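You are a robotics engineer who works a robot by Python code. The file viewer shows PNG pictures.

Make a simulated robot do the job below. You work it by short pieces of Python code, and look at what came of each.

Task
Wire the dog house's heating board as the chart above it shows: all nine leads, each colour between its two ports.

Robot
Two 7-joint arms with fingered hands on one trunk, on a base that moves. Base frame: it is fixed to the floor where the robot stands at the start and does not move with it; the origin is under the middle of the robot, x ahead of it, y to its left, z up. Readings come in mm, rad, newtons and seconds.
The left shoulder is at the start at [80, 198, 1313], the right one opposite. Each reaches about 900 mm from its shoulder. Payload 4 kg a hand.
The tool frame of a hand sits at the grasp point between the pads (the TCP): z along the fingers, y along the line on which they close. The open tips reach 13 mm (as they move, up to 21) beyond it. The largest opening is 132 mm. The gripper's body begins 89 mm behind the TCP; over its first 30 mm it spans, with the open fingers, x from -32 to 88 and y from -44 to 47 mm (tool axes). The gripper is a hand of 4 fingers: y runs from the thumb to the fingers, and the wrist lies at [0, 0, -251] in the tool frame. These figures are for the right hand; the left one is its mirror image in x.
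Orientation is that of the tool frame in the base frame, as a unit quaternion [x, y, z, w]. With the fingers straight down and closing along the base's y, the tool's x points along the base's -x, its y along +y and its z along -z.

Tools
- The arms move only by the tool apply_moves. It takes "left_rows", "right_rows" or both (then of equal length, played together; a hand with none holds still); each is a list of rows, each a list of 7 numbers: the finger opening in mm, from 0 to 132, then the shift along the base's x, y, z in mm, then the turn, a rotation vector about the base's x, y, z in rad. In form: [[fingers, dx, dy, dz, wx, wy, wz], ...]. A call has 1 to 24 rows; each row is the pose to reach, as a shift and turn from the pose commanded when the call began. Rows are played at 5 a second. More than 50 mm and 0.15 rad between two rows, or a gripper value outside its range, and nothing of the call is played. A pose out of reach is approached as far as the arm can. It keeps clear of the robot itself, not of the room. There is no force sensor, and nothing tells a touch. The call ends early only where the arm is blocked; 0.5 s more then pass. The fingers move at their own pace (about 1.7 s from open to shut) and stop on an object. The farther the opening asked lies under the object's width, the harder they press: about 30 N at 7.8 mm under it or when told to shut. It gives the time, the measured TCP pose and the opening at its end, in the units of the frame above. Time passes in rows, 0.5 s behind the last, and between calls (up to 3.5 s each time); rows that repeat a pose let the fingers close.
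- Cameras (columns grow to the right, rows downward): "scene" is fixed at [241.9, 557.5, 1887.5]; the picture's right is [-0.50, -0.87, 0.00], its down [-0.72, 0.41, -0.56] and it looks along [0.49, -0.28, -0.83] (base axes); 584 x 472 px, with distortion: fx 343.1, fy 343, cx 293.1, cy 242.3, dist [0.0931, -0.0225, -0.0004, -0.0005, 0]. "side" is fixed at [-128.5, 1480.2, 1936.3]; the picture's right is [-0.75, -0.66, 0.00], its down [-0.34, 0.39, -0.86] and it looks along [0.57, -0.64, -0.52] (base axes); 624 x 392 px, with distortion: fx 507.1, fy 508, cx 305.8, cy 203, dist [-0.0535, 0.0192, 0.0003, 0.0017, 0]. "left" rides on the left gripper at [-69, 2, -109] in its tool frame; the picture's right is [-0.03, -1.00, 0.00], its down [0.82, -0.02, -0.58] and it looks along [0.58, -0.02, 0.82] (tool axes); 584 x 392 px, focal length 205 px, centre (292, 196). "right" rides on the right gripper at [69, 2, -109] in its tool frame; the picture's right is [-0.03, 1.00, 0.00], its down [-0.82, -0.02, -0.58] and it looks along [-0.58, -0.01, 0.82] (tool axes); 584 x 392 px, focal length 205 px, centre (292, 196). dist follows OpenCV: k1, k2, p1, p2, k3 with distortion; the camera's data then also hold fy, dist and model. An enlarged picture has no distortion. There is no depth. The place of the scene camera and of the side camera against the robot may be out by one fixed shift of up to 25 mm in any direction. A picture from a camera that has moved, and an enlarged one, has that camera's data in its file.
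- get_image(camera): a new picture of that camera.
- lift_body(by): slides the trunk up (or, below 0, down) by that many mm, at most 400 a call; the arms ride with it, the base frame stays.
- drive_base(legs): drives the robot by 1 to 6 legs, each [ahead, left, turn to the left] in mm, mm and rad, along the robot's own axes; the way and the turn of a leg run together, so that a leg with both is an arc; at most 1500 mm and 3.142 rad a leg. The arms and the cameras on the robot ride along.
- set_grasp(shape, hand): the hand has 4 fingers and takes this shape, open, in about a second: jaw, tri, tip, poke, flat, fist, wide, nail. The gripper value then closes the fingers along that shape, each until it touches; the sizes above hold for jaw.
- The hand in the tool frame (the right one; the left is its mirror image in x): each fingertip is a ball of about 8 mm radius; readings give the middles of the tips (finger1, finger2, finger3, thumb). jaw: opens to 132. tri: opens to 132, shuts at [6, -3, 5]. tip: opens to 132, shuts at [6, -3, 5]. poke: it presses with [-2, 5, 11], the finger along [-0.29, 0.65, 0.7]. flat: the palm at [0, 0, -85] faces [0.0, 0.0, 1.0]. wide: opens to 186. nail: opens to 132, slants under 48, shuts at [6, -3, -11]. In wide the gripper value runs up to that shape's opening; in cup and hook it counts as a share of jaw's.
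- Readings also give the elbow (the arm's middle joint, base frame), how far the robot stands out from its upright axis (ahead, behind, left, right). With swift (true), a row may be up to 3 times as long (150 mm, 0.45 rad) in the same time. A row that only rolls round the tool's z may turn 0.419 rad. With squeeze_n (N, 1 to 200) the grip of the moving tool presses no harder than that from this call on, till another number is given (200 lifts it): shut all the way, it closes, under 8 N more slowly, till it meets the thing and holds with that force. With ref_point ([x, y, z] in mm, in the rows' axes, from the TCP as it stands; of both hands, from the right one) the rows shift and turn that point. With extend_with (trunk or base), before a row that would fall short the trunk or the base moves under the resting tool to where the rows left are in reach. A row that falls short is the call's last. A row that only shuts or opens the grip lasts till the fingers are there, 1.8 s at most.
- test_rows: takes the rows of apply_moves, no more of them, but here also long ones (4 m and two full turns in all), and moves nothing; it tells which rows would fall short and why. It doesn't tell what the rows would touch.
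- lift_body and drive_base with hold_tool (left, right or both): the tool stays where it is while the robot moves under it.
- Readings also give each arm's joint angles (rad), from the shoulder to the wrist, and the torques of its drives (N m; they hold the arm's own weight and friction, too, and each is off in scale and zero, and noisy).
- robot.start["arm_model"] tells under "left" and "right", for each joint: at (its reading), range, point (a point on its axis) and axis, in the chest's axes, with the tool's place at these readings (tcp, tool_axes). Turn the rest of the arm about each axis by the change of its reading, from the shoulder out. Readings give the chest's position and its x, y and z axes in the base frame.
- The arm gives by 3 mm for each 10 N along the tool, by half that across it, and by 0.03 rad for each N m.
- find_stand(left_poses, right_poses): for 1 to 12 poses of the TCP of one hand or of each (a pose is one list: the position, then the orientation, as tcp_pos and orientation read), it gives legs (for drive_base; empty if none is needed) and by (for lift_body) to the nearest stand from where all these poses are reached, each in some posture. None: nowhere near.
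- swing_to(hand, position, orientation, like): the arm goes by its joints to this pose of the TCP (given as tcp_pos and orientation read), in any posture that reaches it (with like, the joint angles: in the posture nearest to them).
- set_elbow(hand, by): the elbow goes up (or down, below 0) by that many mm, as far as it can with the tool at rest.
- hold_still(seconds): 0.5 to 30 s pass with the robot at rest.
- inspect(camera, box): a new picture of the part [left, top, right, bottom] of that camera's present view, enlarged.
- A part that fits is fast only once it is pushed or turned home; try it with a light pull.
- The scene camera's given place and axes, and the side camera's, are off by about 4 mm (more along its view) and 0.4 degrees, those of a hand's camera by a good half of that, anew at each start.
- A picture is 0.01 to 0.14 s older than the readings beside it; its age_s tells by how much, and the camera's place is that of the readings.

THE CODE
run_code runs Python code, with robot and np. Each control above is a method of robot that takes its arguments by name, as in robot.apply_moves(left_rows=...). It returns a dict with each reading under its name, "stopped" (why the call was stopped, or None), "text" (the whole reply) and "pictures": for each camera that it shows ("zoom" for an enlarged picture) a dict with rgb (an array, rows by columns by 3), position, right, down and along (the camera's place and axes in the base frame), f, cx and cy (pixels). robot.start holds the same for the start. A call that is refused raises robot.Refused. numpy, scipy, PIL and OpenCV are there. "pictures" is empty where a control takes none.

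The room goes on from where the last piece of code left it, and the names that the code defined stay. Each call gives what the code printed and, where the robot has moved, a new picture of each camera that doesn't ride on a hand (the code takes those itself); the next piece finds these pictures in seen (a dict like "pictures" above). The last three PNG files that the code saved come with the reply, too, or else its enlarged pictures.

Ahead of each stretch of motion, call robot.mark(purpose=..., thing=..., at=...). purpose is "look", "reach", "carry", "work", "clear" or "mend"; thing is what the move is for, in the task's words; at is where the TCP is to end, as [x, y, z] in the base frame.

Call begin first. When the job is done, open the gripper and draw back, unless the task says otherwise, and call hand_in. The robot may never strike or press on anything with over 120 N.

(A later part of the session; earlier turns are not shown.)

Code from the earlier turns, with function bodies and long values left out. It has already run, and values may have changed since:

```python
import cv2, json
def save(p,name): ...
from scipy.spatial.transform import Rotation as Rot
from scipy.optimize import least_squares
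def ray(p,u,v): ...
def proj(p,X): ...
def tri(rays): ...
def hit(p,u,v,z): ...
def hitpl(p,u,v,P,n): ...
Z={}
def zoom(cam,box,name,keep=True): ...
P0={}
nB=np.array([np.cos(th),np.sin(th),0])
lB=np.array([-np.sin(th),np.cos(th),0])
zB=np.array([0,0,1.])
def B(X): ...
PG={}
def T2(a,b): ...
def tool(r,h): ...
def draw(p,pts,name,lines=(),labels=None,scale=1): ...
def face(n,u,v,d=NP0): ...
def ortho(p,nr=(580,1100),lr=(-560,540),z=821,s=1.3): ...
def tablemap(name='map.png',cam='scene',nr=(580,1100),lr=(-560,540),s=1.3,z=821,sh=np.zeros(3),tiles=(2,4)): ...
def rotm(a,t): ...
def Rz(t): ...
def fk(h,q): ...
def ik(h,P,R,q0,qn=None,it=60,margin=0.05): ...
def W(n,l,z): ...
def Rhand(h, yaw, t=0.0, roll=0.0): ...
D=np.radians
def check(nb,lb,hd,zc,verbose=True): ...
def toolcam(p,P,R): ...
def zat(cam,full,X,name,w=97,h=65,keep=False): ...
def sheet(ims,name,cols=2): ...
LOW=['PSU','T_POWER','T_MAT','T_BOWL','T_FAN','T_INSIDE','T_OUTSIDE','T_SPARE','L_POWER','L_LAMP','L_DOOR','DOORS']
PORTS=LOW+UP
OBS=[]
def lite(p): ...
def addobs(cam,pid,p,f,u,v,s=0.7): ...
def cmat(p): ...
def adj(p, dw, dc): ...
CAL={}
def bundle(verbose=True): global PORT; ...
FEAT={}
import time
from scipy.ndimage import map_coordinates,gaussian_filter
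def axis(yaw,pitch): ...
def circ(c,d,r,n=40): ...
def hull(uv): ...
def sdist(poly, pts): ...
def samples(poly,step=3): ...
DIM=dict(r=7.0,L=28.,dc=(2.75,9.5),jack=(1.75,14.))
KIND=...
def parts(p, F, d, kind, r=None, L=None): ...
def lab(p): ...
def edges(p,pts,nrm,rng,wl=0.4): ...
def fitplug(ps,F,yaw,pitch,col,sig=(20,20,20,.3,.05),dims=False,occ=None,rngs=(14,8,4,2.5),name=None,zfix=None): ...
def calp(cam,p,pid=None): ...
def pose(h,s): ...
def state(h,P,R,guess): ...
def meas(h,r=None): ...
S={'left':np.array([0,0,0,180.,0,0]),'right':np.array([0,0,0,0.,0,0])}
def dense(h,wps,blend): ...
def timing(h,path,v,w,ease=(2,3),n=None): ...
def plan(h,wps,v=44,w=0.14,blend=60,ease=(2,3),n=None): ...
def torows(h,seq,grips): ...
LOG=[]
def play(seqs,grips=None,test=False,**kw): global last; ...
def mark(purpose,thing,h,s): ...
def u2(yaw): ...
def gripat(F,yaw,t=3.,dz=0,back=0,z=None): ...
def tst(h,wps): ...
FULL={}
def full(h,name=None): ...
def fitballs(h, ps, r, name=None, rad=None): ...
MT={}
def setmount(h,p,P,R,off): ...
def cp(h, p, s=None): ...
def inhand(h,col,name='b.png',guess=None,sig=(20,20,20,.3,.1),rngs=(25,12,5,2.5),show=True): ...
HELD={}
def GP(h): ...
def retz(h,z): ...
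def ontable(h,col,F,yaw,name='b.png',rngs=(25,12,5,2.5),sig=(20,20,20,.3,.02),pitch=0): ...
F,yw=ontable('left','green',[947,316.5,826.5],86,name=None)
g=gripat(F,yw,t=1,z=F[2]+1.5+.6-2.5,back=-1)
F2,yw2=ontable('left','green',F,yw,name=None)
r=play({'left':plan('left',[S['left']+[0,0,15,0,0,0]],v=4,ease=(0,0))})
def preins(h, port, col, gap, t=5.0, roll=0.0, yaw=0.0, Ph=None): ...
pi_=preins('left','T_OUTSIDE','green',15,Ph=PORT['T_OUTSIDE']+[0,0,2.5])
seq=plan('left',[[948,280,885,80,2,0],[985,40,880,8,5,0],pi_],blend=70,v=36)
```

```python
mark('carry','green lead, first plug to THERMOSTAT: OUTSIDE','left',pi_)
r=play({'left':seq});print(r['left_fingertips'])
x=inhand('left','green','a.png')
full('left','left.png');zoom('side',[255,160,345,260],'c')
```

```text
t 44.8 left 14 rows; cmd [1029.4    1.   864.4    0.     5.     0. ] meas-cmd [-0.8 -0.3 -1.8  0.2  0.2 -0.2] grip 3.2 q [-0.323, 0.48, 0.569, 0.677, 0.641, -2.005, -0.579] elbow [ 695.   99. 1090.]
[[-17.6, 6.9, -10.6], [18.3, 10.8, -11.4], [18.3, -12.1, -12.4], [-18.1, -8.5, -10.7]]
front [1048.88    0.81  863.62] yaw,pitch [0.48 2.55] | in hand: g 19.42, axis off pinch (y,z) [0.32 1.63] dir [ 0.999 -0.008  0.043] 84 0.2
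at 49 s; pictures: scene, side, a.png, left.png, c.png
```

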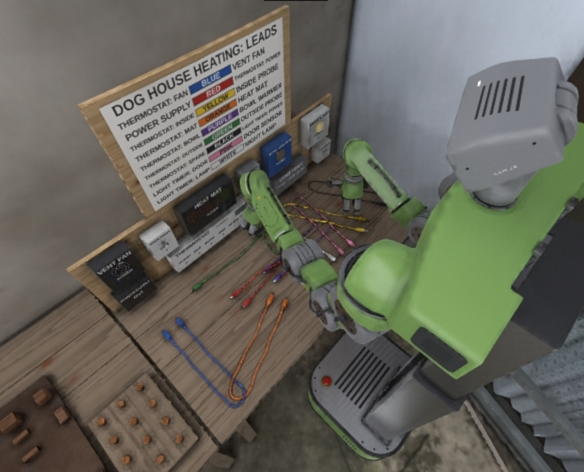

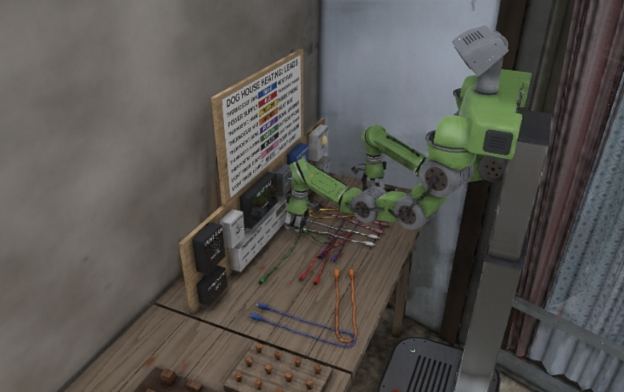

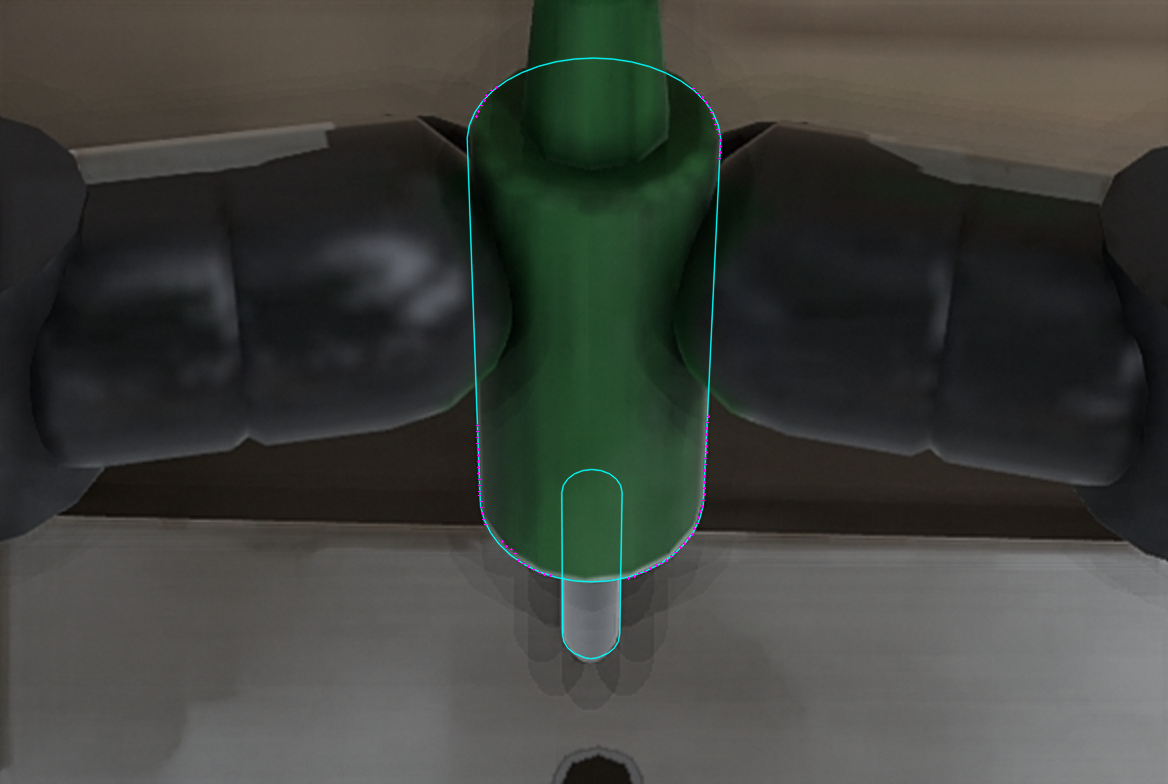

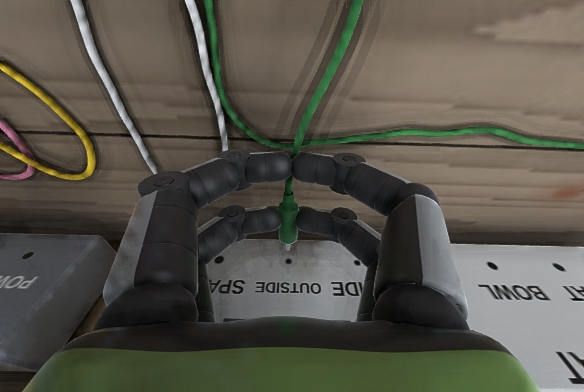

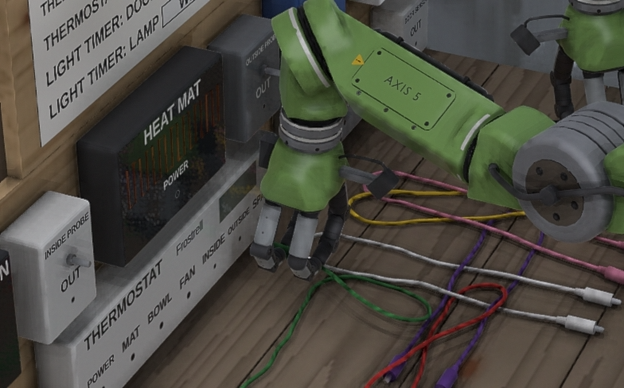

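```python
PK={k:('jack' if k in('T_INSIDE','T_OUTSIDE','INPROBE','OUTPROBE','L_DOOR','DOORS') else 'dc') for k in PORTS}
HR={'jack':2.4,'dc':3.4}
def findport(p,k,X=None,search=45,excl=None):
    X=PORT[k] if X is None else X;a=np.linspace(0,2*np.pi,60,endpoint=False)
    I=gaussian_filter(cv2.cvtColor(p['rgb'],cv2.COLOR_RGB2GRAY).astype(float),.8)
    ring=lambda r:proj(p,X+r*(np.outer(np.cos(a),lB)+np.outer(np.sin(a),zB)))
    c=proj(p,X)[0];r0=HR[PK[k]];e0=ring(r0)-c;ei=ring(r0-.35)-c;eo=ring(r0+.25)-c;em=ring(r0*.5)-c
    g=np.arange(-search,search+1,1.);U,V=np.meshgrid(g+c[0],g+c[1]);smp=lambda e:map_coordinates(I,[V[...,None]+e[:,1],U[...,None]+e[:,0]],order=1,mode='nearest')
    sc=np.percentile(smp(eo)-smp(ei),25,axis=2);i=np.unravel_index(sc.argmax(),sc.shape);c2=np.array([U[i],V[i]]);s=1.
    for it in range(3):
        t=np.linspace(.75,1.2,46);xy=c2+e0[:,None]*s*t[None,:,None];v=map_coordinates(I,[xy[...,1],xy[...,0]],order=1,mode='nearest')
        gr=v[:,4:]-v[:,:-4];j=gr.argmax(1);pts=c2+e0*s*t[2:-2][j][:,None];w=gr.max(1)>.4*np.median(gr.max(1))
        if excl is not None: w&=sdist(excl,pts)>3
        nr=e0/np.linalg.norm(e0,axis=1)[:,None]
        sol=least_squares(lambda y:((pts-y[:2]-e0*y[2])*nr).sum(1)[w],np.r_[c2,s],loss='cauchy',f_scale=.5);c2=sol.x[:2];s=sol.x[2]
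    return c2,s,sc.max(),np.median(np.abs(sol.fun)),c2+e0*s
def seeports(h,keys,pid=None,name='b.png',sh=np.zeros(3)):
    f=cp(h,FULL[h]);out={};ims=[]
    for k in keys:
        zat(h,f,PORT[k]+sh,'pz');p=cp(h,Z['pz']);c,s,sc,e,el=findport(p,k,PORT[k]+sh)
        print(k,'off',(c-proj(p,PORT[k])[0]).round(1),'size %.2f score %.0f err %.2f'%(s,sc,e))
        im=p['rgb'].copy();cv2.polylines(im,[np.round(el*16).astype(np.int32)],True,(255,0,255),1,cv2.LINE_AA,4)
        u,v=np.clip(c,[100,70],[484,322]).astype(int);ims.append(cv2.resize(im[v-70:v+70,u-100:u+100],None,fx=2,fy=2))
        if sc>6 and e<.6:
            out[k]=(lite(p),c)
            if pid: addobs(h,pid,Z['pz'],k,*c,0.35)
    if name: sheet(ims,name,3)
    return out
def pnp(out,sig=(2,2,2,.004,.004,.004)):
    # shift and turn (about the camera) of the board against the commanded frame
    c0=next(iter(out.values()))[0]['position']
    T=lambda y,X:c0+Rot.from_rotvec(y[3:]).apply(X-c0)+y[:3]
    f=lambda y:np.concatenate([(proj(p,T(y,PORT[k]))[0]-c)/.4 for k,(p,c) in out.items()]+[y/np.array(sig)])
    sol=least_squares(f,np.zeros(6),x_scale=sig);y=sol.x
    print('pnp shift',B(y[:3]).round(2),'turn',B(y[3:]).round(4),'res px',(sol.fun[:2*len(out)]*.4).round(1))
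    return lambda X:T(y,X)
o=seeports('left',['T_SPARE','T_OUTSIDE','T_INSIDE','T_BOWL','T_MAT'],'l1',sh=np.array([0,0,3.]))
T=pnp(o,sig=(4,4,4,.004,.004,.004));print(B(T(PORT['T_OUTSIDE'])))
```

```text
T_SPARE off [-3.2 13.9] size 0.97 score 44 err 0.27
T_OUTSIDE off [ 3.8 17.3] size 0.95 score 45 err 0.37
T_INSIDE off [11.3 20.9] size 0.94 score 67 err 0.31
T_BOWL off [25.8 27.3] size 0.97 score 69 err 0.27
T_MAT off [32.1 30.7] size 0.97 score 62 err 0.25
pnp shift [-0.9   0.97  3.08] turn [ 0.005 -0.    -0.006] res px [-0.1  0.   0.2  0.1  0.  -0.1 -0.4  0.1  0.2 -0.1]
[1078.024    1.574  864.585]
at 57 s; pictures: b.png
```

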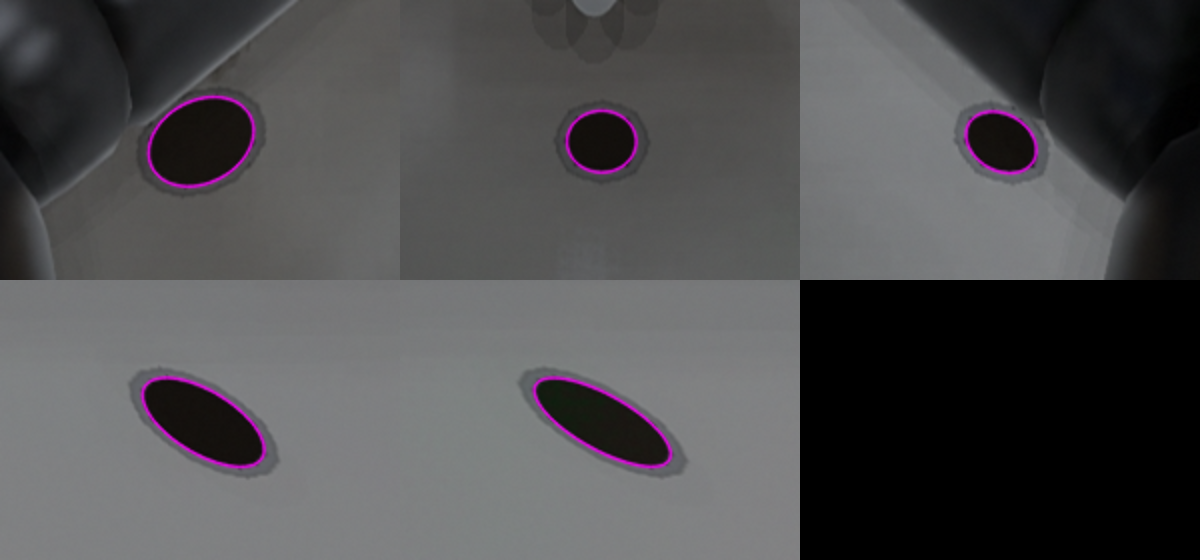

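```python
HR={'jack':2.28,'dc':3.3}
def alongray(h,hh):
    # slide the held plug along the camera's ray till its axis is hh under the pinch
    Ft,dt=HELD[h];c=MT[h][0];u=Ft-c
    f=lambda s:((c+u*s-GP(h))-((c+u*s-GP(h))@dt)*dt)[2]
    s=1+(hh-f(1))/(f(1.01)-f(1))*.01;HELD[h]=(c+u*s,dt)
Ft,dt=HELD['left'];HELD['left']=(Ft,np.array([1,-.008,.028])/np.linalg.norm([1,-.008,.028]));alongray('left',1.9);print(HELD['left'])
Ph=T(PORT['T_OUTSIDE'])
a=preins('left',None,'green',7,Ph=Ph+[0,0,.2],yaw=-.6);b=preins('left',None,'green',-4,Ph=Ph+[0,0,.3],yaw=-.6);print(S['left'],a,b)
mark('work','green lead, first plug into THERMOSTAT: OUTSIDE','left',b)
r=play({'left':np.vstack([a,a+(b-a)*np.array([.35,.7,1])[:,None]])});print(r['left_fingertips'],r['left_joint torques'])
H0=HELD['left'];x=inhand('left','green','a.png');HELD['left']=H0
o=seeports('left',['T_SPARE','T_INSIDE','T_BOWL','T_MAT'],'l2',sh=np.array([0,0,3.]),name=None);T=pnp(o,sig=(4,4,4,.004,.004,.004));print(B(T(PORT['T_OUTSIDE'])))
zoom('side',[255,160,325,245],'c')
```

```text
(array([37.314,  0.158, -8.958]), array([ 1.   , -0.008,  0.028]))
[1029.407    0.971  864.384    0.       5.       0.   ] [1037.598    1.97   864.705   -0.6      5.       0.   ] [1048.598    1.97   864.805   -0.6      5.       0.   ]
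t 58.3 left 4 rows; cmd [1048.6    2.   864.8   -0.6    5.     0. ] meas-cmd [-1.6  1.4 -1.2  0.  -0.2 -0.1] grip 3.2 q [-0.311, 0.597, 0.478, 0.604, 0.609, -1.944, -0.639] elbow [ 714.   96. 1104.]
[[-17.6, 6.9, -10.6], [18.3, 10.8, -11.4], [18.3, -12.1, -12.4], [-18.1, -8.5, -10.7]] [0.41, 24.15, 11.39, 6.41, -0.55, 0.51, -0.01]
front [1067.88    1.66  864.39] yaw,pitch [0.17 4.17] | in hand: g 19.20, axis off pinch (y,z) [0.37 1.82] dir [ 1.    -0.013  0.014] 91 0.21
T_SPARE off [15.8 43.6] size 1.05 score 2 err 2.07
T_INSIDE off [36.5 30.9] size 0.74 score 2 err 1.05
T_BOWL off [30.9 29. ] size 1.00 score 70 err 0.31
T_MAT off [34.5 29.5] size 0.89 score 36 err 0.76
pnp shift [0.75 1.36 3.52] turn [ 0.001 -0.001  0.   ] res px [-0. -0.]
[1079.688    2.432  865.03 ]
at 58 s; pictures: scene, side, a.png, c.png
```

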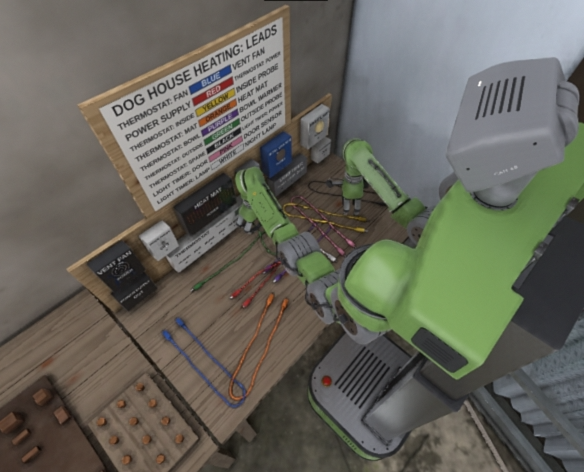

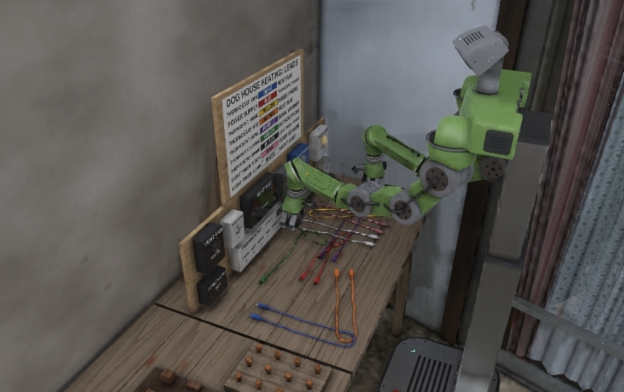

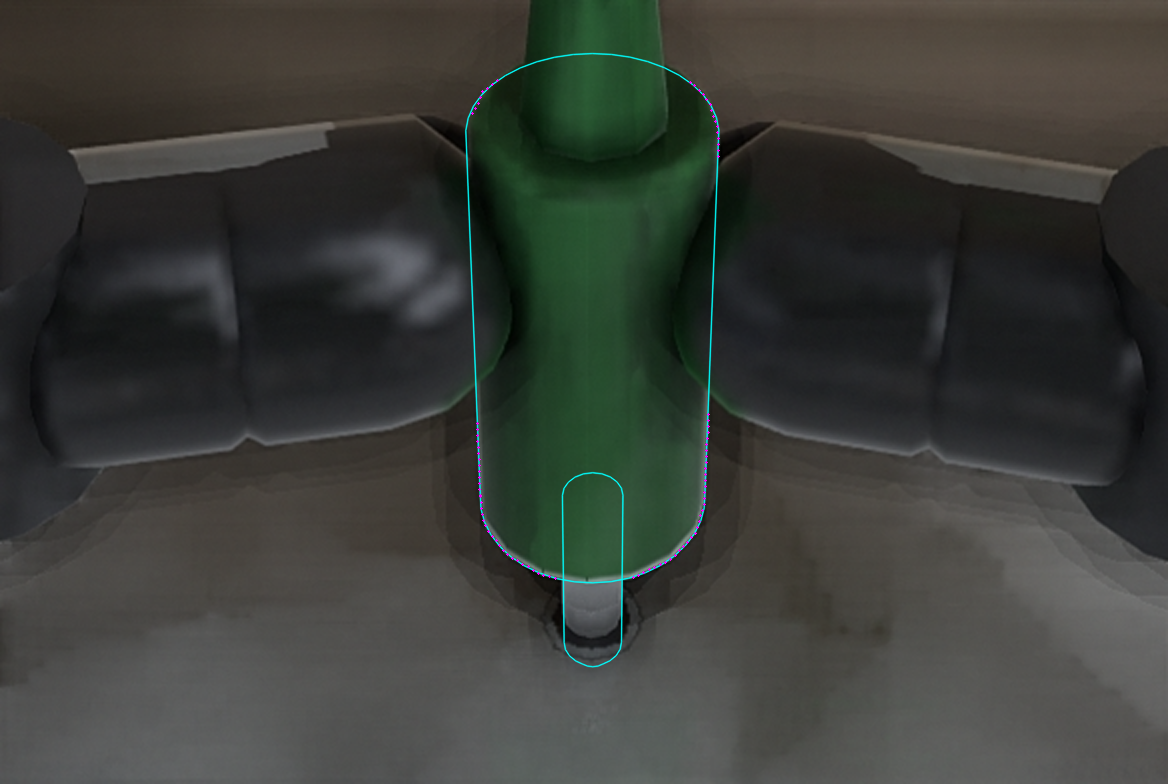

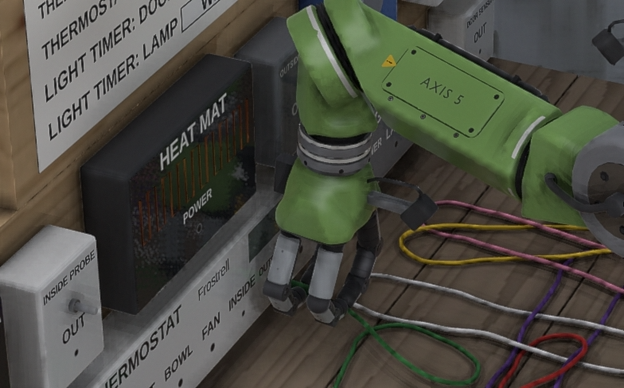

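```python
OBS[:]=[o_ for o_ in OBS if o_[1]!='l2']
c=S['left']+[12.5,0,.5,0,0,0]
r=play({'left':plan('left',[c],v=4.2,ease=(0,0))});print(r['left_fingertips'],r['left_joint torques'])
x=inhand('left','green','a.png');HELD['left']=H0
full('left','left.png')
o=seeports('left',['T_BOWL','T_MAT'],None,sh=np.array([0,0,3.]),name=None);T=pnp(o,sig=(4,4,4,.002,.002,.002));print(B(T(PORT['T_OUTSIDE'])))
zoom('side',[255,160,325,245],'c')
```

```text
t 59.4 left 3 rows; cmd [1061.1    2.   865.3   -0.6    5.     0. ] meas-cmd [-6.3  0.6 -1.4 -0.2  0.2  0.1] grip 2.9 q [-0.307, 0.663, 0.421, 0.562, 0.585, -1.899, -0.667] elbow [ 724.   98. 1119.]
[[-17.8, 5.7, -11.2], [18.3, 10.8, -11.4], [18.3, -12.1, -12.4], [-19.0, -7.3, -11.0]] [2.25, 31.68, 12.93, 8.47, -1.71, 3.25, 0.0]
front [1078.5     2.07  865.33] yaw,pitch [1.55 2.6 ] | in hand: g 17.38, axis off pinch (y,z) [0.37 0.76] dir [ 0.998 -0.037  0.042] 91 0.23
T_BOWL off [ 7.4 58.3] size 0.99 score 69 err 0.39
T_MAT off [-12.3  18.3] size 0.88 score 0 err 1.36
pnp shift [ 4.28 -0.3   5.09] turn [ 0. -0. -0.] res px [ 0. -0.]
[1083.189    0.697  866.573]
at 59 s; pictures: scene, side, a.png, left.png, c.png
```

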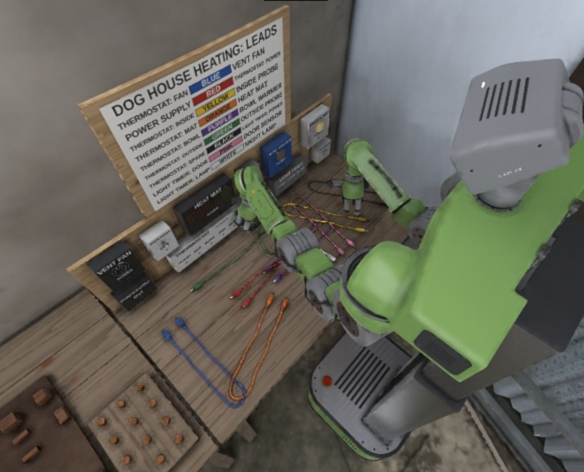

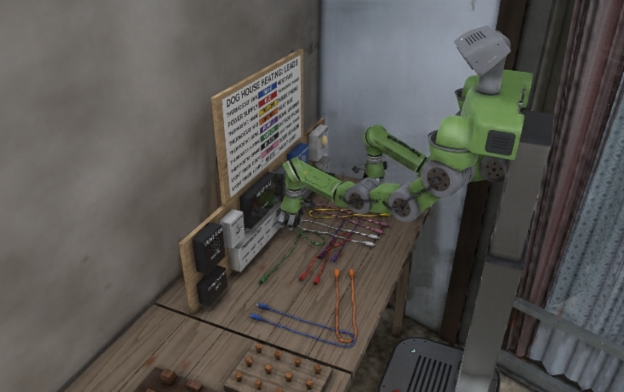

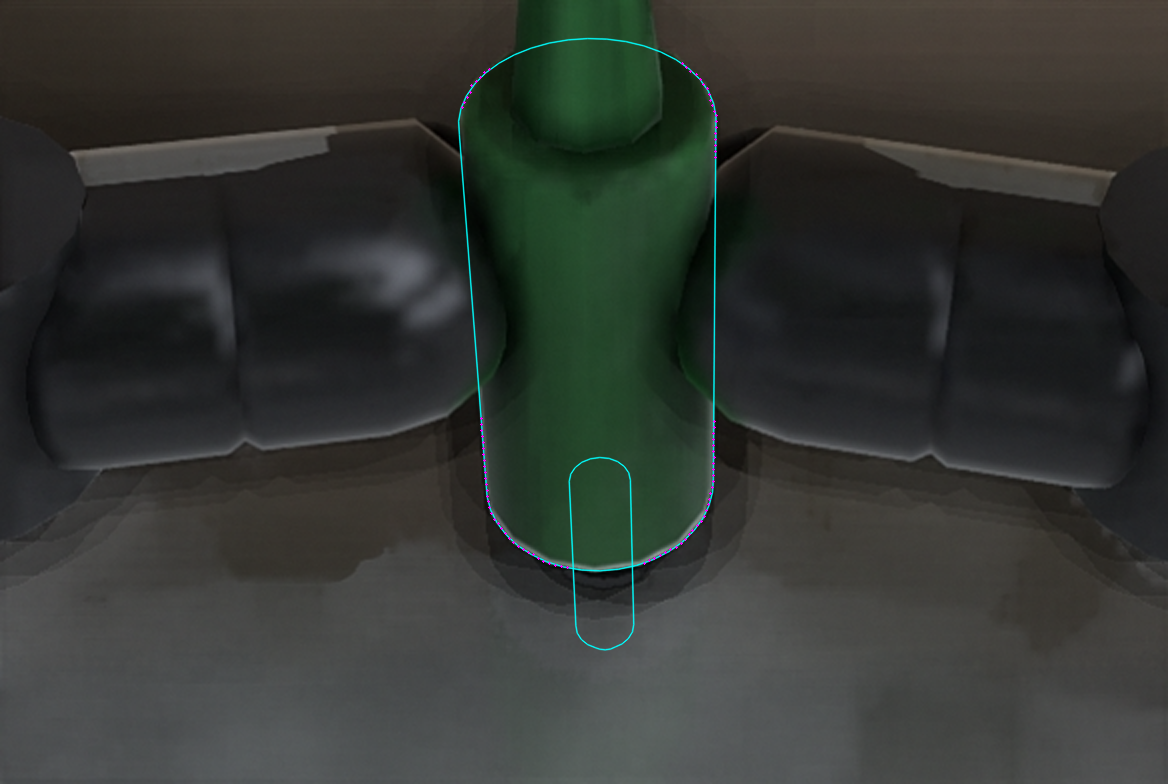

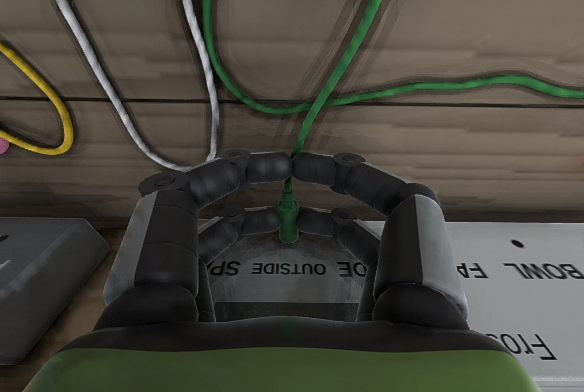

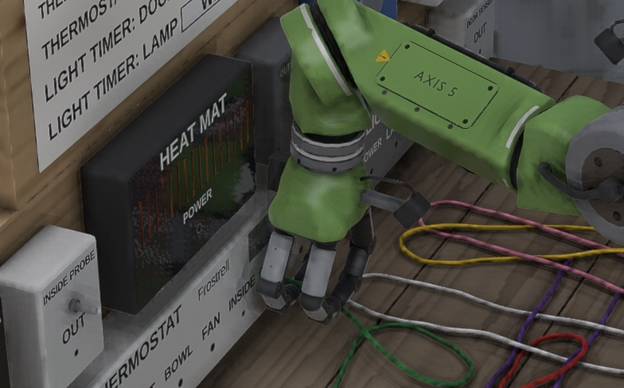

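```python
x=inhand('left','green','a.png');HELD['left']=H0
zoom('left',[255,190,325,270],'b');zoom('side',[275,205,315,240],'c')
```

```text
front [1078.44    2.07  865.37] yaw,pitch [1.56 2.57] | in hand: g 17.33, axis off pinch (y,z) [0.38 0.72] dir [ 0.998 -0.038  0.042] 90 0.21
at 59 s; pictures: a.png, b.png, c.png
```

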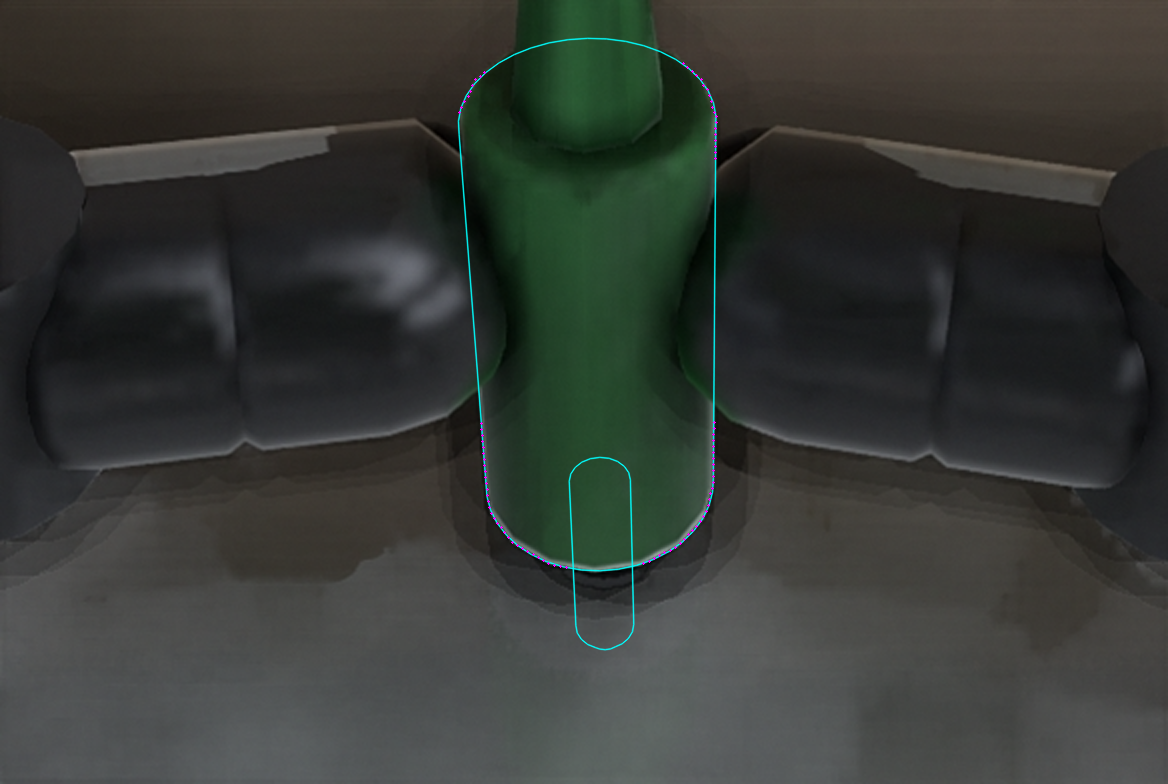

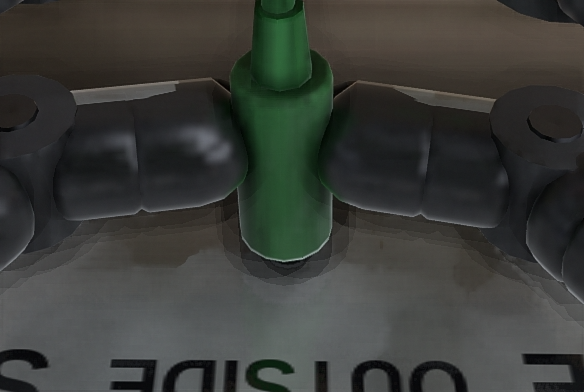

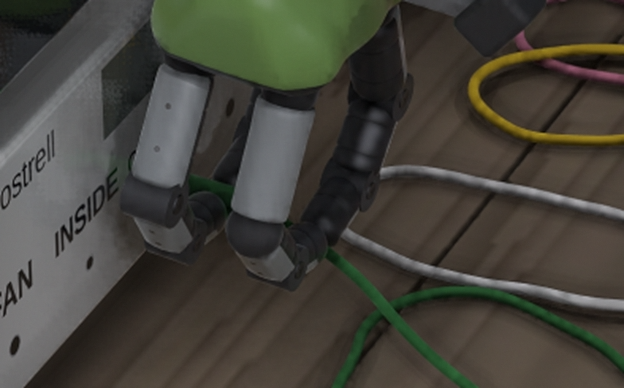

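```python
def jac(h,r):
    q=np.array(r[h+'_joint angles']);p,R,pts,axs=fk(h,q);C=np.array(r['chest axes']).T;c=np.array(r['chest position'])
    return B(p@C.T+c),B(pts@C.T+c),B(axs@C.T)
for h,s,m,r in LOG[-3:]: print(r['t'],r['left_joint torques'],r['chest position'],r['left_joint angles'],jac('left',r)[0])
r0=LOG[-2][3];r1=LOG[-1][3]
dt_=np.array(r1['left_joint torques'])-np.array(r0['left_joint torques']);print(dt_)
p,pts,axs=jac('left',r1);print(pts,axs)
for nm,X in [('plug',[1075,1,864]),('palm',[1075,1,945]),('box',[1075,1,980]),('link6',[1075,1,1045])]:
    A=np.cross(axs,(np.array(X)-pts)/1000);w=np.array([1,.7,.7,1,2,2,2.])
    F=np.linalg.lstsq(A*w[:,None],dt_*w,rcond=None)[0];print(nm,F.round(1),(A@F-dt_).round(2))
```

```text
44.8 [-0.07, 20.72, 10.48, 6.04, -0.17, -0.04, 0.04] [378.7, 96.6, 1291.5] [-0.323, 0.48, 0.569, 0.677, 0.641, -2.005, -0.579] [1010.498   -0.585  851.28 ]
58.3 [0.41, 24.15, 11.39, 6.41, -0.55, 0.51, -0.01] [377.9, 96.5, 1292.2] [-0.311, 0.597, 0.478, 0.604, 0.609, -1.944, -0.639] [1028.385    0.86   852.216]
59.4 [2.25, 31.68, 12.93, 8.47, -1.71, 3.25, 0.0] [373.0, 95.7, 1293.2] [-0.307, 0.663, 0.421, 0.562, 0.585, -1.899, -0.667] [1033.884    1.438  852.89 ]
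[ 1.84  7.53  1.54  2.06 -1.16  2.74  0.01]
[[ 461.866  175.777 1393.883]
 [ 462.18   175.934 1293.883]
 [ 561.098  144.78  1161.829]
 [ 718.645   94.655 1115.48 ]
 [ 814.068   64.329 1087.158]
 [1011.227    1.427 1103.269]
 [1017.517    1.432 1033.551]] [[-0.003 -0.001  1.   ]
 [-0.304 -0.953 -0.002]
 [-0.304 -0.953 -0.002]
 [-0.304 -0.953 -0.002]
 [-0.95   0.303 -0.078]
 [-0.73  -0.526  0.436]
 [-0.09   0.     0.996]]
plug [21.1 -2.3 -5.9] [ 0.47 -2.37  1.49  0.99  0.27  0.06 -0.1 ]
palm [31.8 -5.  -7.9] [ 0.67 -1.44  1.17  0.47  0.56  0.09 -0.24]
box [39.8 -7.3 -9. ] [ 0.7  -0.68  0.94  0.06  0.73 -0.   -0.37]
link6 [ 52.4 -11.   -7.2] [ 0.59  1.16  0.86 -0.94  1.03 -1.2  -0.63]
at 59 s; pictures: none, as the robot has not moved
```

```python
c=S['left']+[0,.8,2.5,0,0,0]
r=play({'left':plan('left',[c],v=1.,ease=(0,0))});print(r['left_fingertips'],r['left_joint torques'],r['chest position'])
x=inhand('left','green','a.png');HELD['left']=H0
zoom('left',[255,190,325,270],'b')
```

```text
t 60.2 left 3 rows; cmd [1061.1    2.8  867.8   -0.6    5.     0. ] meas-cmd [-3.2 -0.6 -1.6 -0.2  0.2  0.1] grip 3.2 q [-0.305, 0.672, 0.419, 0.559, 0.583, -1.899, -0.67] elbow [ 725.   96. 1114.]
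[[-17.8, 5.7, -11.2], [18.0, 12.4, -12.7], [18.3, -12.1, -12.4], [-17.3, -8.1, -10.9]] [1.8, 27.5, 11.99, 7.22, -1.08, 1.51, 0.1] [377.2, 96.4, 1292.6]
front [1079.22    2.51  866.86] yaw,pitch [0.58 1.29] | in hand: g 18.09, axis off pinch (y,z) [0.44 1.35] dir [ 0.998 -0.021  0.065] 95 0.22
at 60 s; pictures: scene, side, a.png, b.png
```

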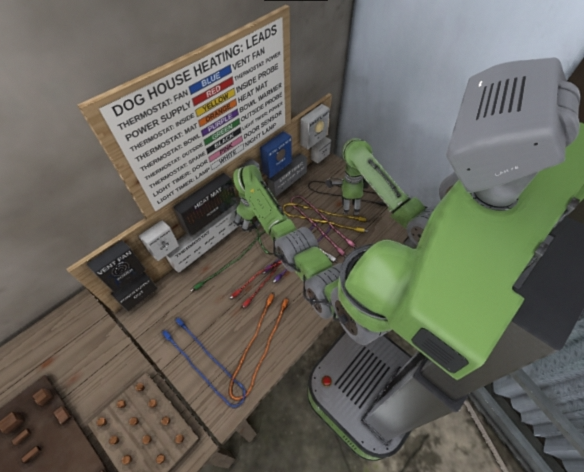

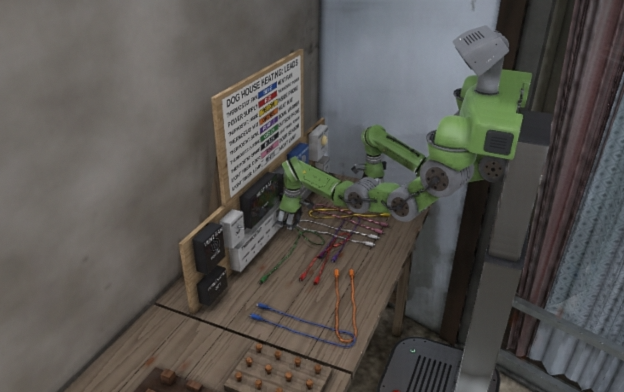

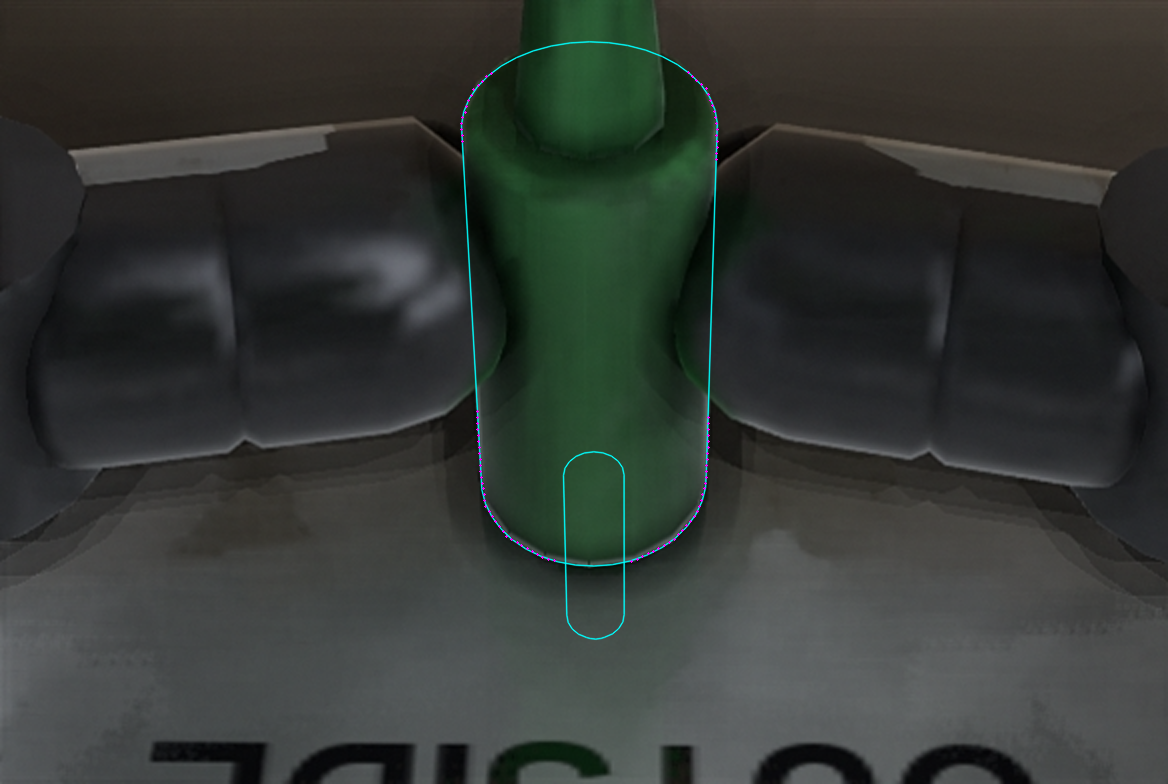

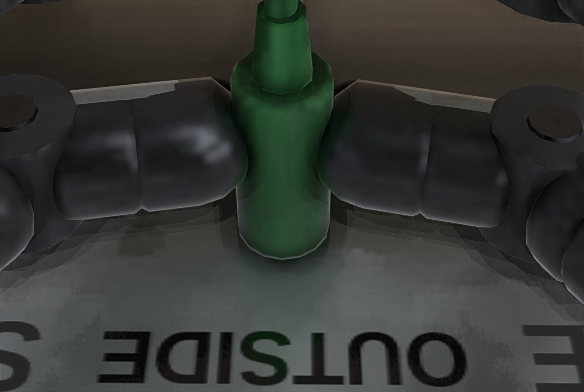

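```python
def gapnow(h,port,keys,x):
    o=seeports(h,keys,None,sh=np.array([0,0,4.]),name=None)
    T=pnp(o,sig=(4,1,1,.002,.002,.002));X=T(PORT[port]);print('port',B(X).round(2),'front',B(x[:3]).round(2),'gap',(B(X-x[:3])).round(2))
for k in PORTS: PORT[k]=PORT[k]+np.array([0,0,3.2])
def gapnow(h,port,keys,x):
    o=seeports(h,keys,None,name=None)
    T=pnp(o,sig=(4,4,4,.002,.002,.002));X=T(PORT[port]);print('port',B(X).round(2),'front',B(x[:3]).round(2),'gap',(B(X-x[:3])).round(2))
gapnow('left','T_OUTSIDE',['T_BOWL','L_POWER'],x)
za=Z['b']
c=S['left']+[2.5,0,0,0,0,0]
r=play({'left':np.array([c])});print(r['left_joint torques'],r['chest position'])
x=inhand('left','green',None);HELD['left']=H0
gapnow('left','T_OUTSIDE',['T_BOWL','L_POWER'],x)
zb=zoom('left',[255,190,325,270],'b',False);sheet([za['rgb'],zb['rgb']],'b.png')
```

```text
T_BOWL off [26.  18.3] size 1.01 score 65 err 0.32
L_POWER off [19.1 18. ] size 0.71 score 1 err 0.78
pnp shift [0.27 1.17 2.43] turn [ 0. -0.  0.] res px [-0. -0.]
port [1079.17    2.19  867.09] front [1079.22    2.51  866.86] gap [-0.05 -0.32  0.23]
t 60.7 left 1 rows; cmd [1063.6    2.8  867.8   -0.6    5.     0. ] meas-cmd [-5.5 -0.7 -1.1 -0.3  0.1  0.2] grip 3.2 q [-0.304, 0.686, 0.408, 0.55, 0.581, -1.892, -0.674] elbow [ 729.   95. 1119.]
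[2.05, 29.07, 12.38, 7.5, -1.24, 1.91, -0.07] [374.8, 96.4, 1292.0]
front [1081.6     2.52  866.5 ] yaw,pitch [0.62 0.47] | in hand: g 17.99, axis off pinch (y,z) [0.44 1.45] dir [ 0.997 -0.021  0.079] 93 0.24
T_BOWL off [ 7.2 26.2] size 1.00 score 69 err 0.35
L_POWER off [28.  41.2] size 0.93 score 0 err 3.28
pnp shift [1.76 0.11 2.37] turn [ 0. -0. -0.] res px [-0. -0.]
port [1080.66    1.12  867.04] front [1081.6     2.52  866.5 ] gap [-0.94 -1.41  0.54]
at 61 s; pictures: scene, side, b.png
```

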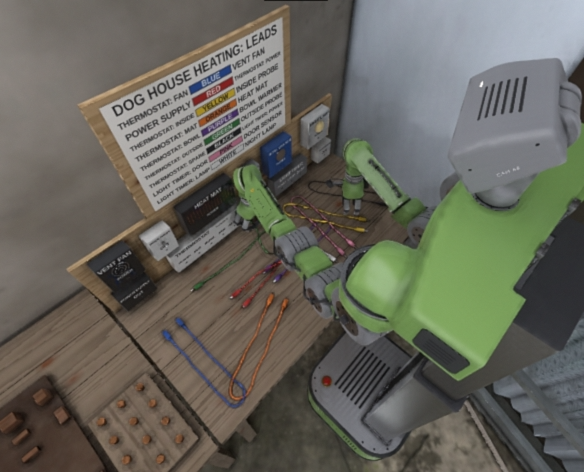

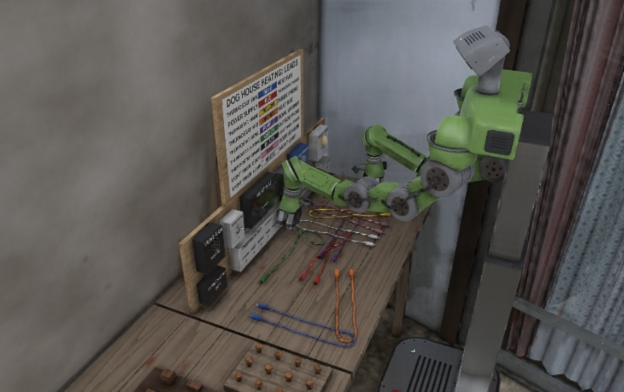

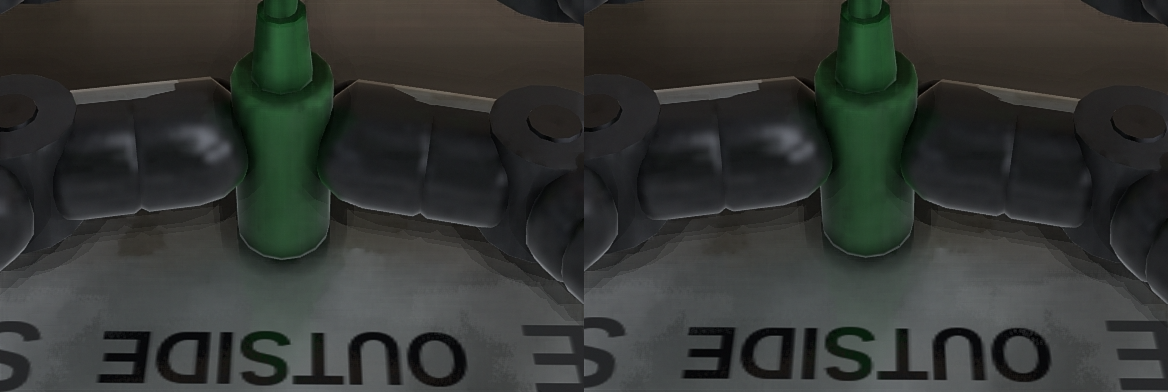

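```python
c=S['left']+[-6.5,0,-.5,0,0,0]
r=play({'left':plan('left',[c],v=3.3,ease=(0,0))});print(r['left_joint torques'],r['chest position'])
x=inhand('left','green',None);HELD['left']=H0
gapnow('left','T_OUTSIDE',['T_BOWL'],x)
zc=zoom('left',[255,190,325,270],'b',False);sheet([zb['rgb'],zc['rgb']],'b.png')
```

```text
t 62.0 left 2 rows; cmd [1057.1    2.8  867.3   -0.6    5.     0. ] meas-cmd [ 1.  -0.2 -0.5 -0.2 -0.   0.1] grip 2.9 q [-0.305, 0.651, 0.442, 0.569, 0.593, -1.918, -0.66] elbow [ 723.   99. 1116.]
[-0.15, 21.69, 9.93, 5.58, -0.13, -0.78, 0.1] [378.3, 97.5, 1292.7]
front [1076.44    2.3   865.06] yaw,pitch [0.14 0.09] | in hand: g 19.34, axis off pinch (y,z) [0.51 2.27] dir [ 0.996 -0.013  0.086] 91 0.29
T_BOWL off [25.8 -9.2] size 1.00 score 67 err 0.41
pnp shift [-1.96  1.49  0.18] turn [0. 0. 0.] res px [-0.  0.]
port [1076.92    2.51  864.82] front [1076.44    2.3   865.06] gap [ 0.48  0.21 -0.24]
at 62 s; pictures: scene, side, b.png
```

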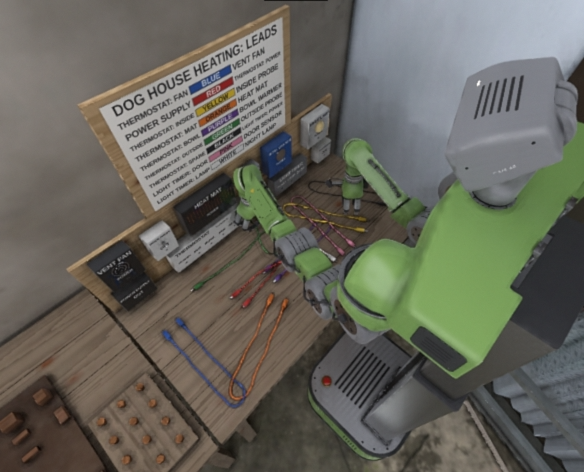

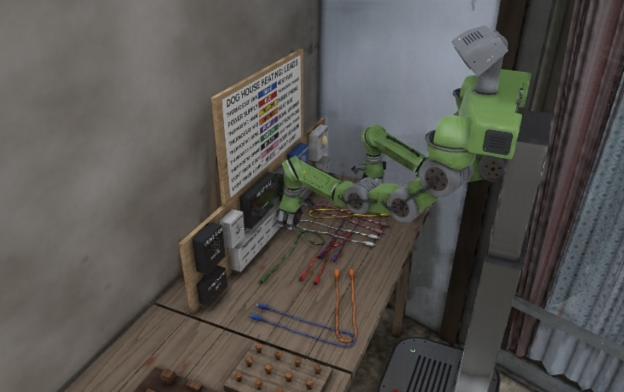

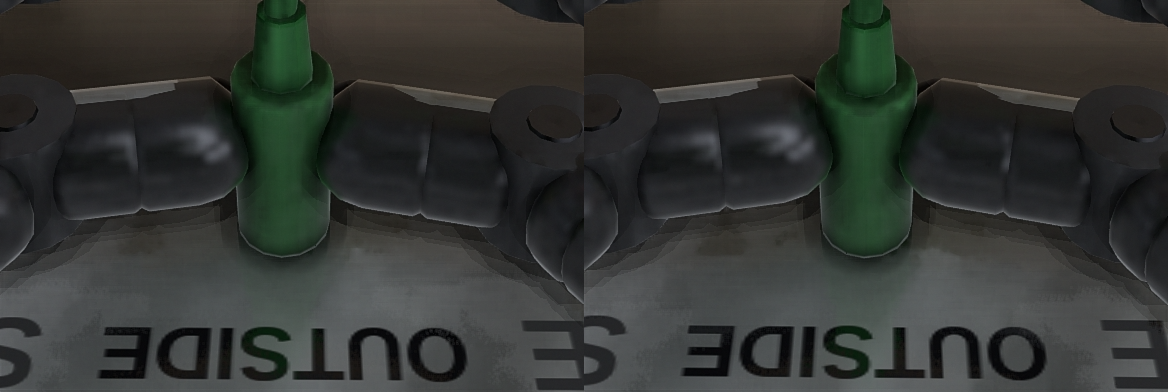

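```python
def bundle(verbose=True):
    names={};x0=[];pri=[]
    def add(n,val,sig):
        val=np.atleast_1d(np.array(val,float));names[n]=slice(len(x0),len(x0)+len(val));x0.extend(val);pri.extend(np.broadcast_to(sig,val.shape))
    add('shift',[0,0,0],15)
    for c in ('scene','side'): add(c,np.zeros(6),[3,3,5,.005,.005,.005])
    for c in ('left','right'): add(c,np.zeros(6),[2,2,2.5,.003,.003,.003])
    add('zero',np.zeros(6),1e-4)
    for pid in sorted({o[1] for o in OBS if o[1]}): add(pid,np.zeros(6),[.9,.9,.9,.003,.003,.003])
    add('plane',[1078,0,864.5,985],[.7,.05,.5,50])
    for k in PORTS: add(k,B(P0[k])[1]+13 if k in P0 else 122,50)
    fs=sorted({o[3] for o in OBS}-set(PORTS))
    for k in fs: add(k,PG[k][0] if k in PG else FEAT[k],100)
    x0=np.array(x0);pri=np.array(pri);ar=np.arange(len(x0))
    pos=np.array([o[2]['position'] for o in OBS]);Cs=[];xy=[]
    for o in OBS:
        U,_,Vt=np.linalg.svd(cmat(o[2]));Cs.append(U@Vt);d=np.linalg.solve(cmat(o[2]),ray(o[2],o[4],o[5])[1]);xy.append(d[:2]/d[2])
    Cs=np.array(Cs);xy=np.array(xy);wt=np.array([o[2]['f']/o[6] for o in OBS])
    ic=np.array([ar[names[o[0]]] for o in OBS]);ip=np.array([ar[names[o[1] or 'zero']] for o in OBS]);fx=np.array([o[1] is None for o in OBS])
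    allf=PORTS+fs;fi=np.array([allf.index(o[3]) for o in OBS]);il=np.array([ar[names[k]][0] for k in PORTS]);low=np.array([k in LOW for k in PORTS])
    def pts(x):
        pl=x[names['plane']];l=x[il];P=np.outer(pl[0]+pl[1]*l,nB)+np.outer(l,lB)+np.outer(np.where(low,pl[2],pl[3]),zB)
        return np.vstack([P]+[x[names[k]] for k in fs])
    def res(x):
        dc=x[ic]+x[ip];X=pts(x)[fi]-pos-fx[:,None]*x[names['shift']]
        c=np.einsum('nij,ni->nj',Cs,X)-dc[:,:3];c=Rot.from_rotvec(-dc[:,3:]).apply(c)
        return np.r_[((c[:,:2]/c[:,2:]-xy)*wt[:,None]).ravel(),(x-x0)/pri]
    xs=x0.copy()
    for n,s in names.items():
        if n in CAL: xs[s]=CAL[n]
    sol=least_squares(res,xs,x_scale=np.minimum(pri,3),loss='soft_l1',f_scale=2,max_nfev=60)
    for n,s in names.items(): CAL[n]=sol.x[s]
    cov=np.sqrt(np.diag(np.linalg.inv(sol.jac.T@sol.jac)))
    global PORT;PORT=dict(zip(PORTS,pts(sol.x)))
    if verbose:
        print('rms',np.sqrt(np.mean(sol.fun[:2*len(OBS)]**2)).round(2),'plane',CAL['plane'].round(4),cov[names['plane']].round(3),'shift',CAL['shift'],'L',CAL['left'],'R',CAL['right'])
        print({k:round(float(CAL[k][0]),1) for k in PORTS})
addobs('scene',None,Z['s1'],'HEATMAT',429,92,.8)
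t0=time.time();bundle();print(time.time()-t0)
ZP=826.3
def fixplug(col,F,yaw,cams=('scene','side'),name='a.png',rngs=(10,5,2.5)):
    ps=[]
    for c in cams:
        f=calp(c,robot.start['pictures'][c]);H,Wd=f['rgb'].shape[:2];ps.append(calp(c,zat(c,f,W(F[0],F[1],ZP)-10*axis(D(yaw),0),'fz',Wd//6+1,H//6+1)))
    x,ne,e=fitplug(ps,W(F[0],F[1],ZP),D(yaw),0,col,sig=(20,20,1,.3,.02),name=None,rngs=rngs)
    ims=[]
    for p in ps:
        im=cv2.resize(p['rgb'],None,fx=3,fy=3,interpolation=cv2.INTER_CUBIC)
        for poly in parts(p,x[:3],axis(*x[3:5]),KIND[col])[:2]: cv2.polylines(im,[np.round((poly*3+1)*16).astype(np.int32)],True,(0,255,255),1,cv2.LINE_AA,4)
        u,v=(proj(p,x[:3]-10*axis(*x[3:5]))[0]*3).astype(int);ims.append(im[max(v-200,0):v+200,max(u-250,0):u+250])
    if name: sheet(ims,name)
    print(col,'front',B(x[:3]).round(1),'yaw',np.degrees(x[3]).round(1),ne,round(e,2));return B(x[:3]),np.degrees(x[3])
Fg,yg=fixplug('green',[997,313],86)
```

```text
rms 0.5 plane [1077.854    0.001  864.348  984.993] [0.601 0.002 0.493 0.663] shift [-5.41   9.379  0.835] L [ 1.352  0.529 -1.385  0.001 -0.     0.   ] R [ 1.258 -0.247 -3.162 -0.001  0.001 -0.002]
{'PSU': 449.6, 'T_POWER': 273.2, 'T_MAT': 218.9, 'T_BOWL': 164.7, 'T_FAN': 110.4, 'T_INSIDE': 56.2, 'T_OUTSIDE': 2.0, 'T_SPARE': -52.3, 'L_POWER': -199.0, 'L_LAMP': -254.6, 'L_DOOR': -310.1, 'DOORS': -461.4, 'VENT': 441.9, 'INPROBE': 308.7, 'HEATMAT': 123.0, 'OUTPROBE': -58.2, 'BOWLW': -198.2, 'NIGHT': -410.6}
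1.0883870124816895
green front [1000.5  309.6  826.5] yaw 85.2 71 0.19
at 62 s; pictures: a.png
```

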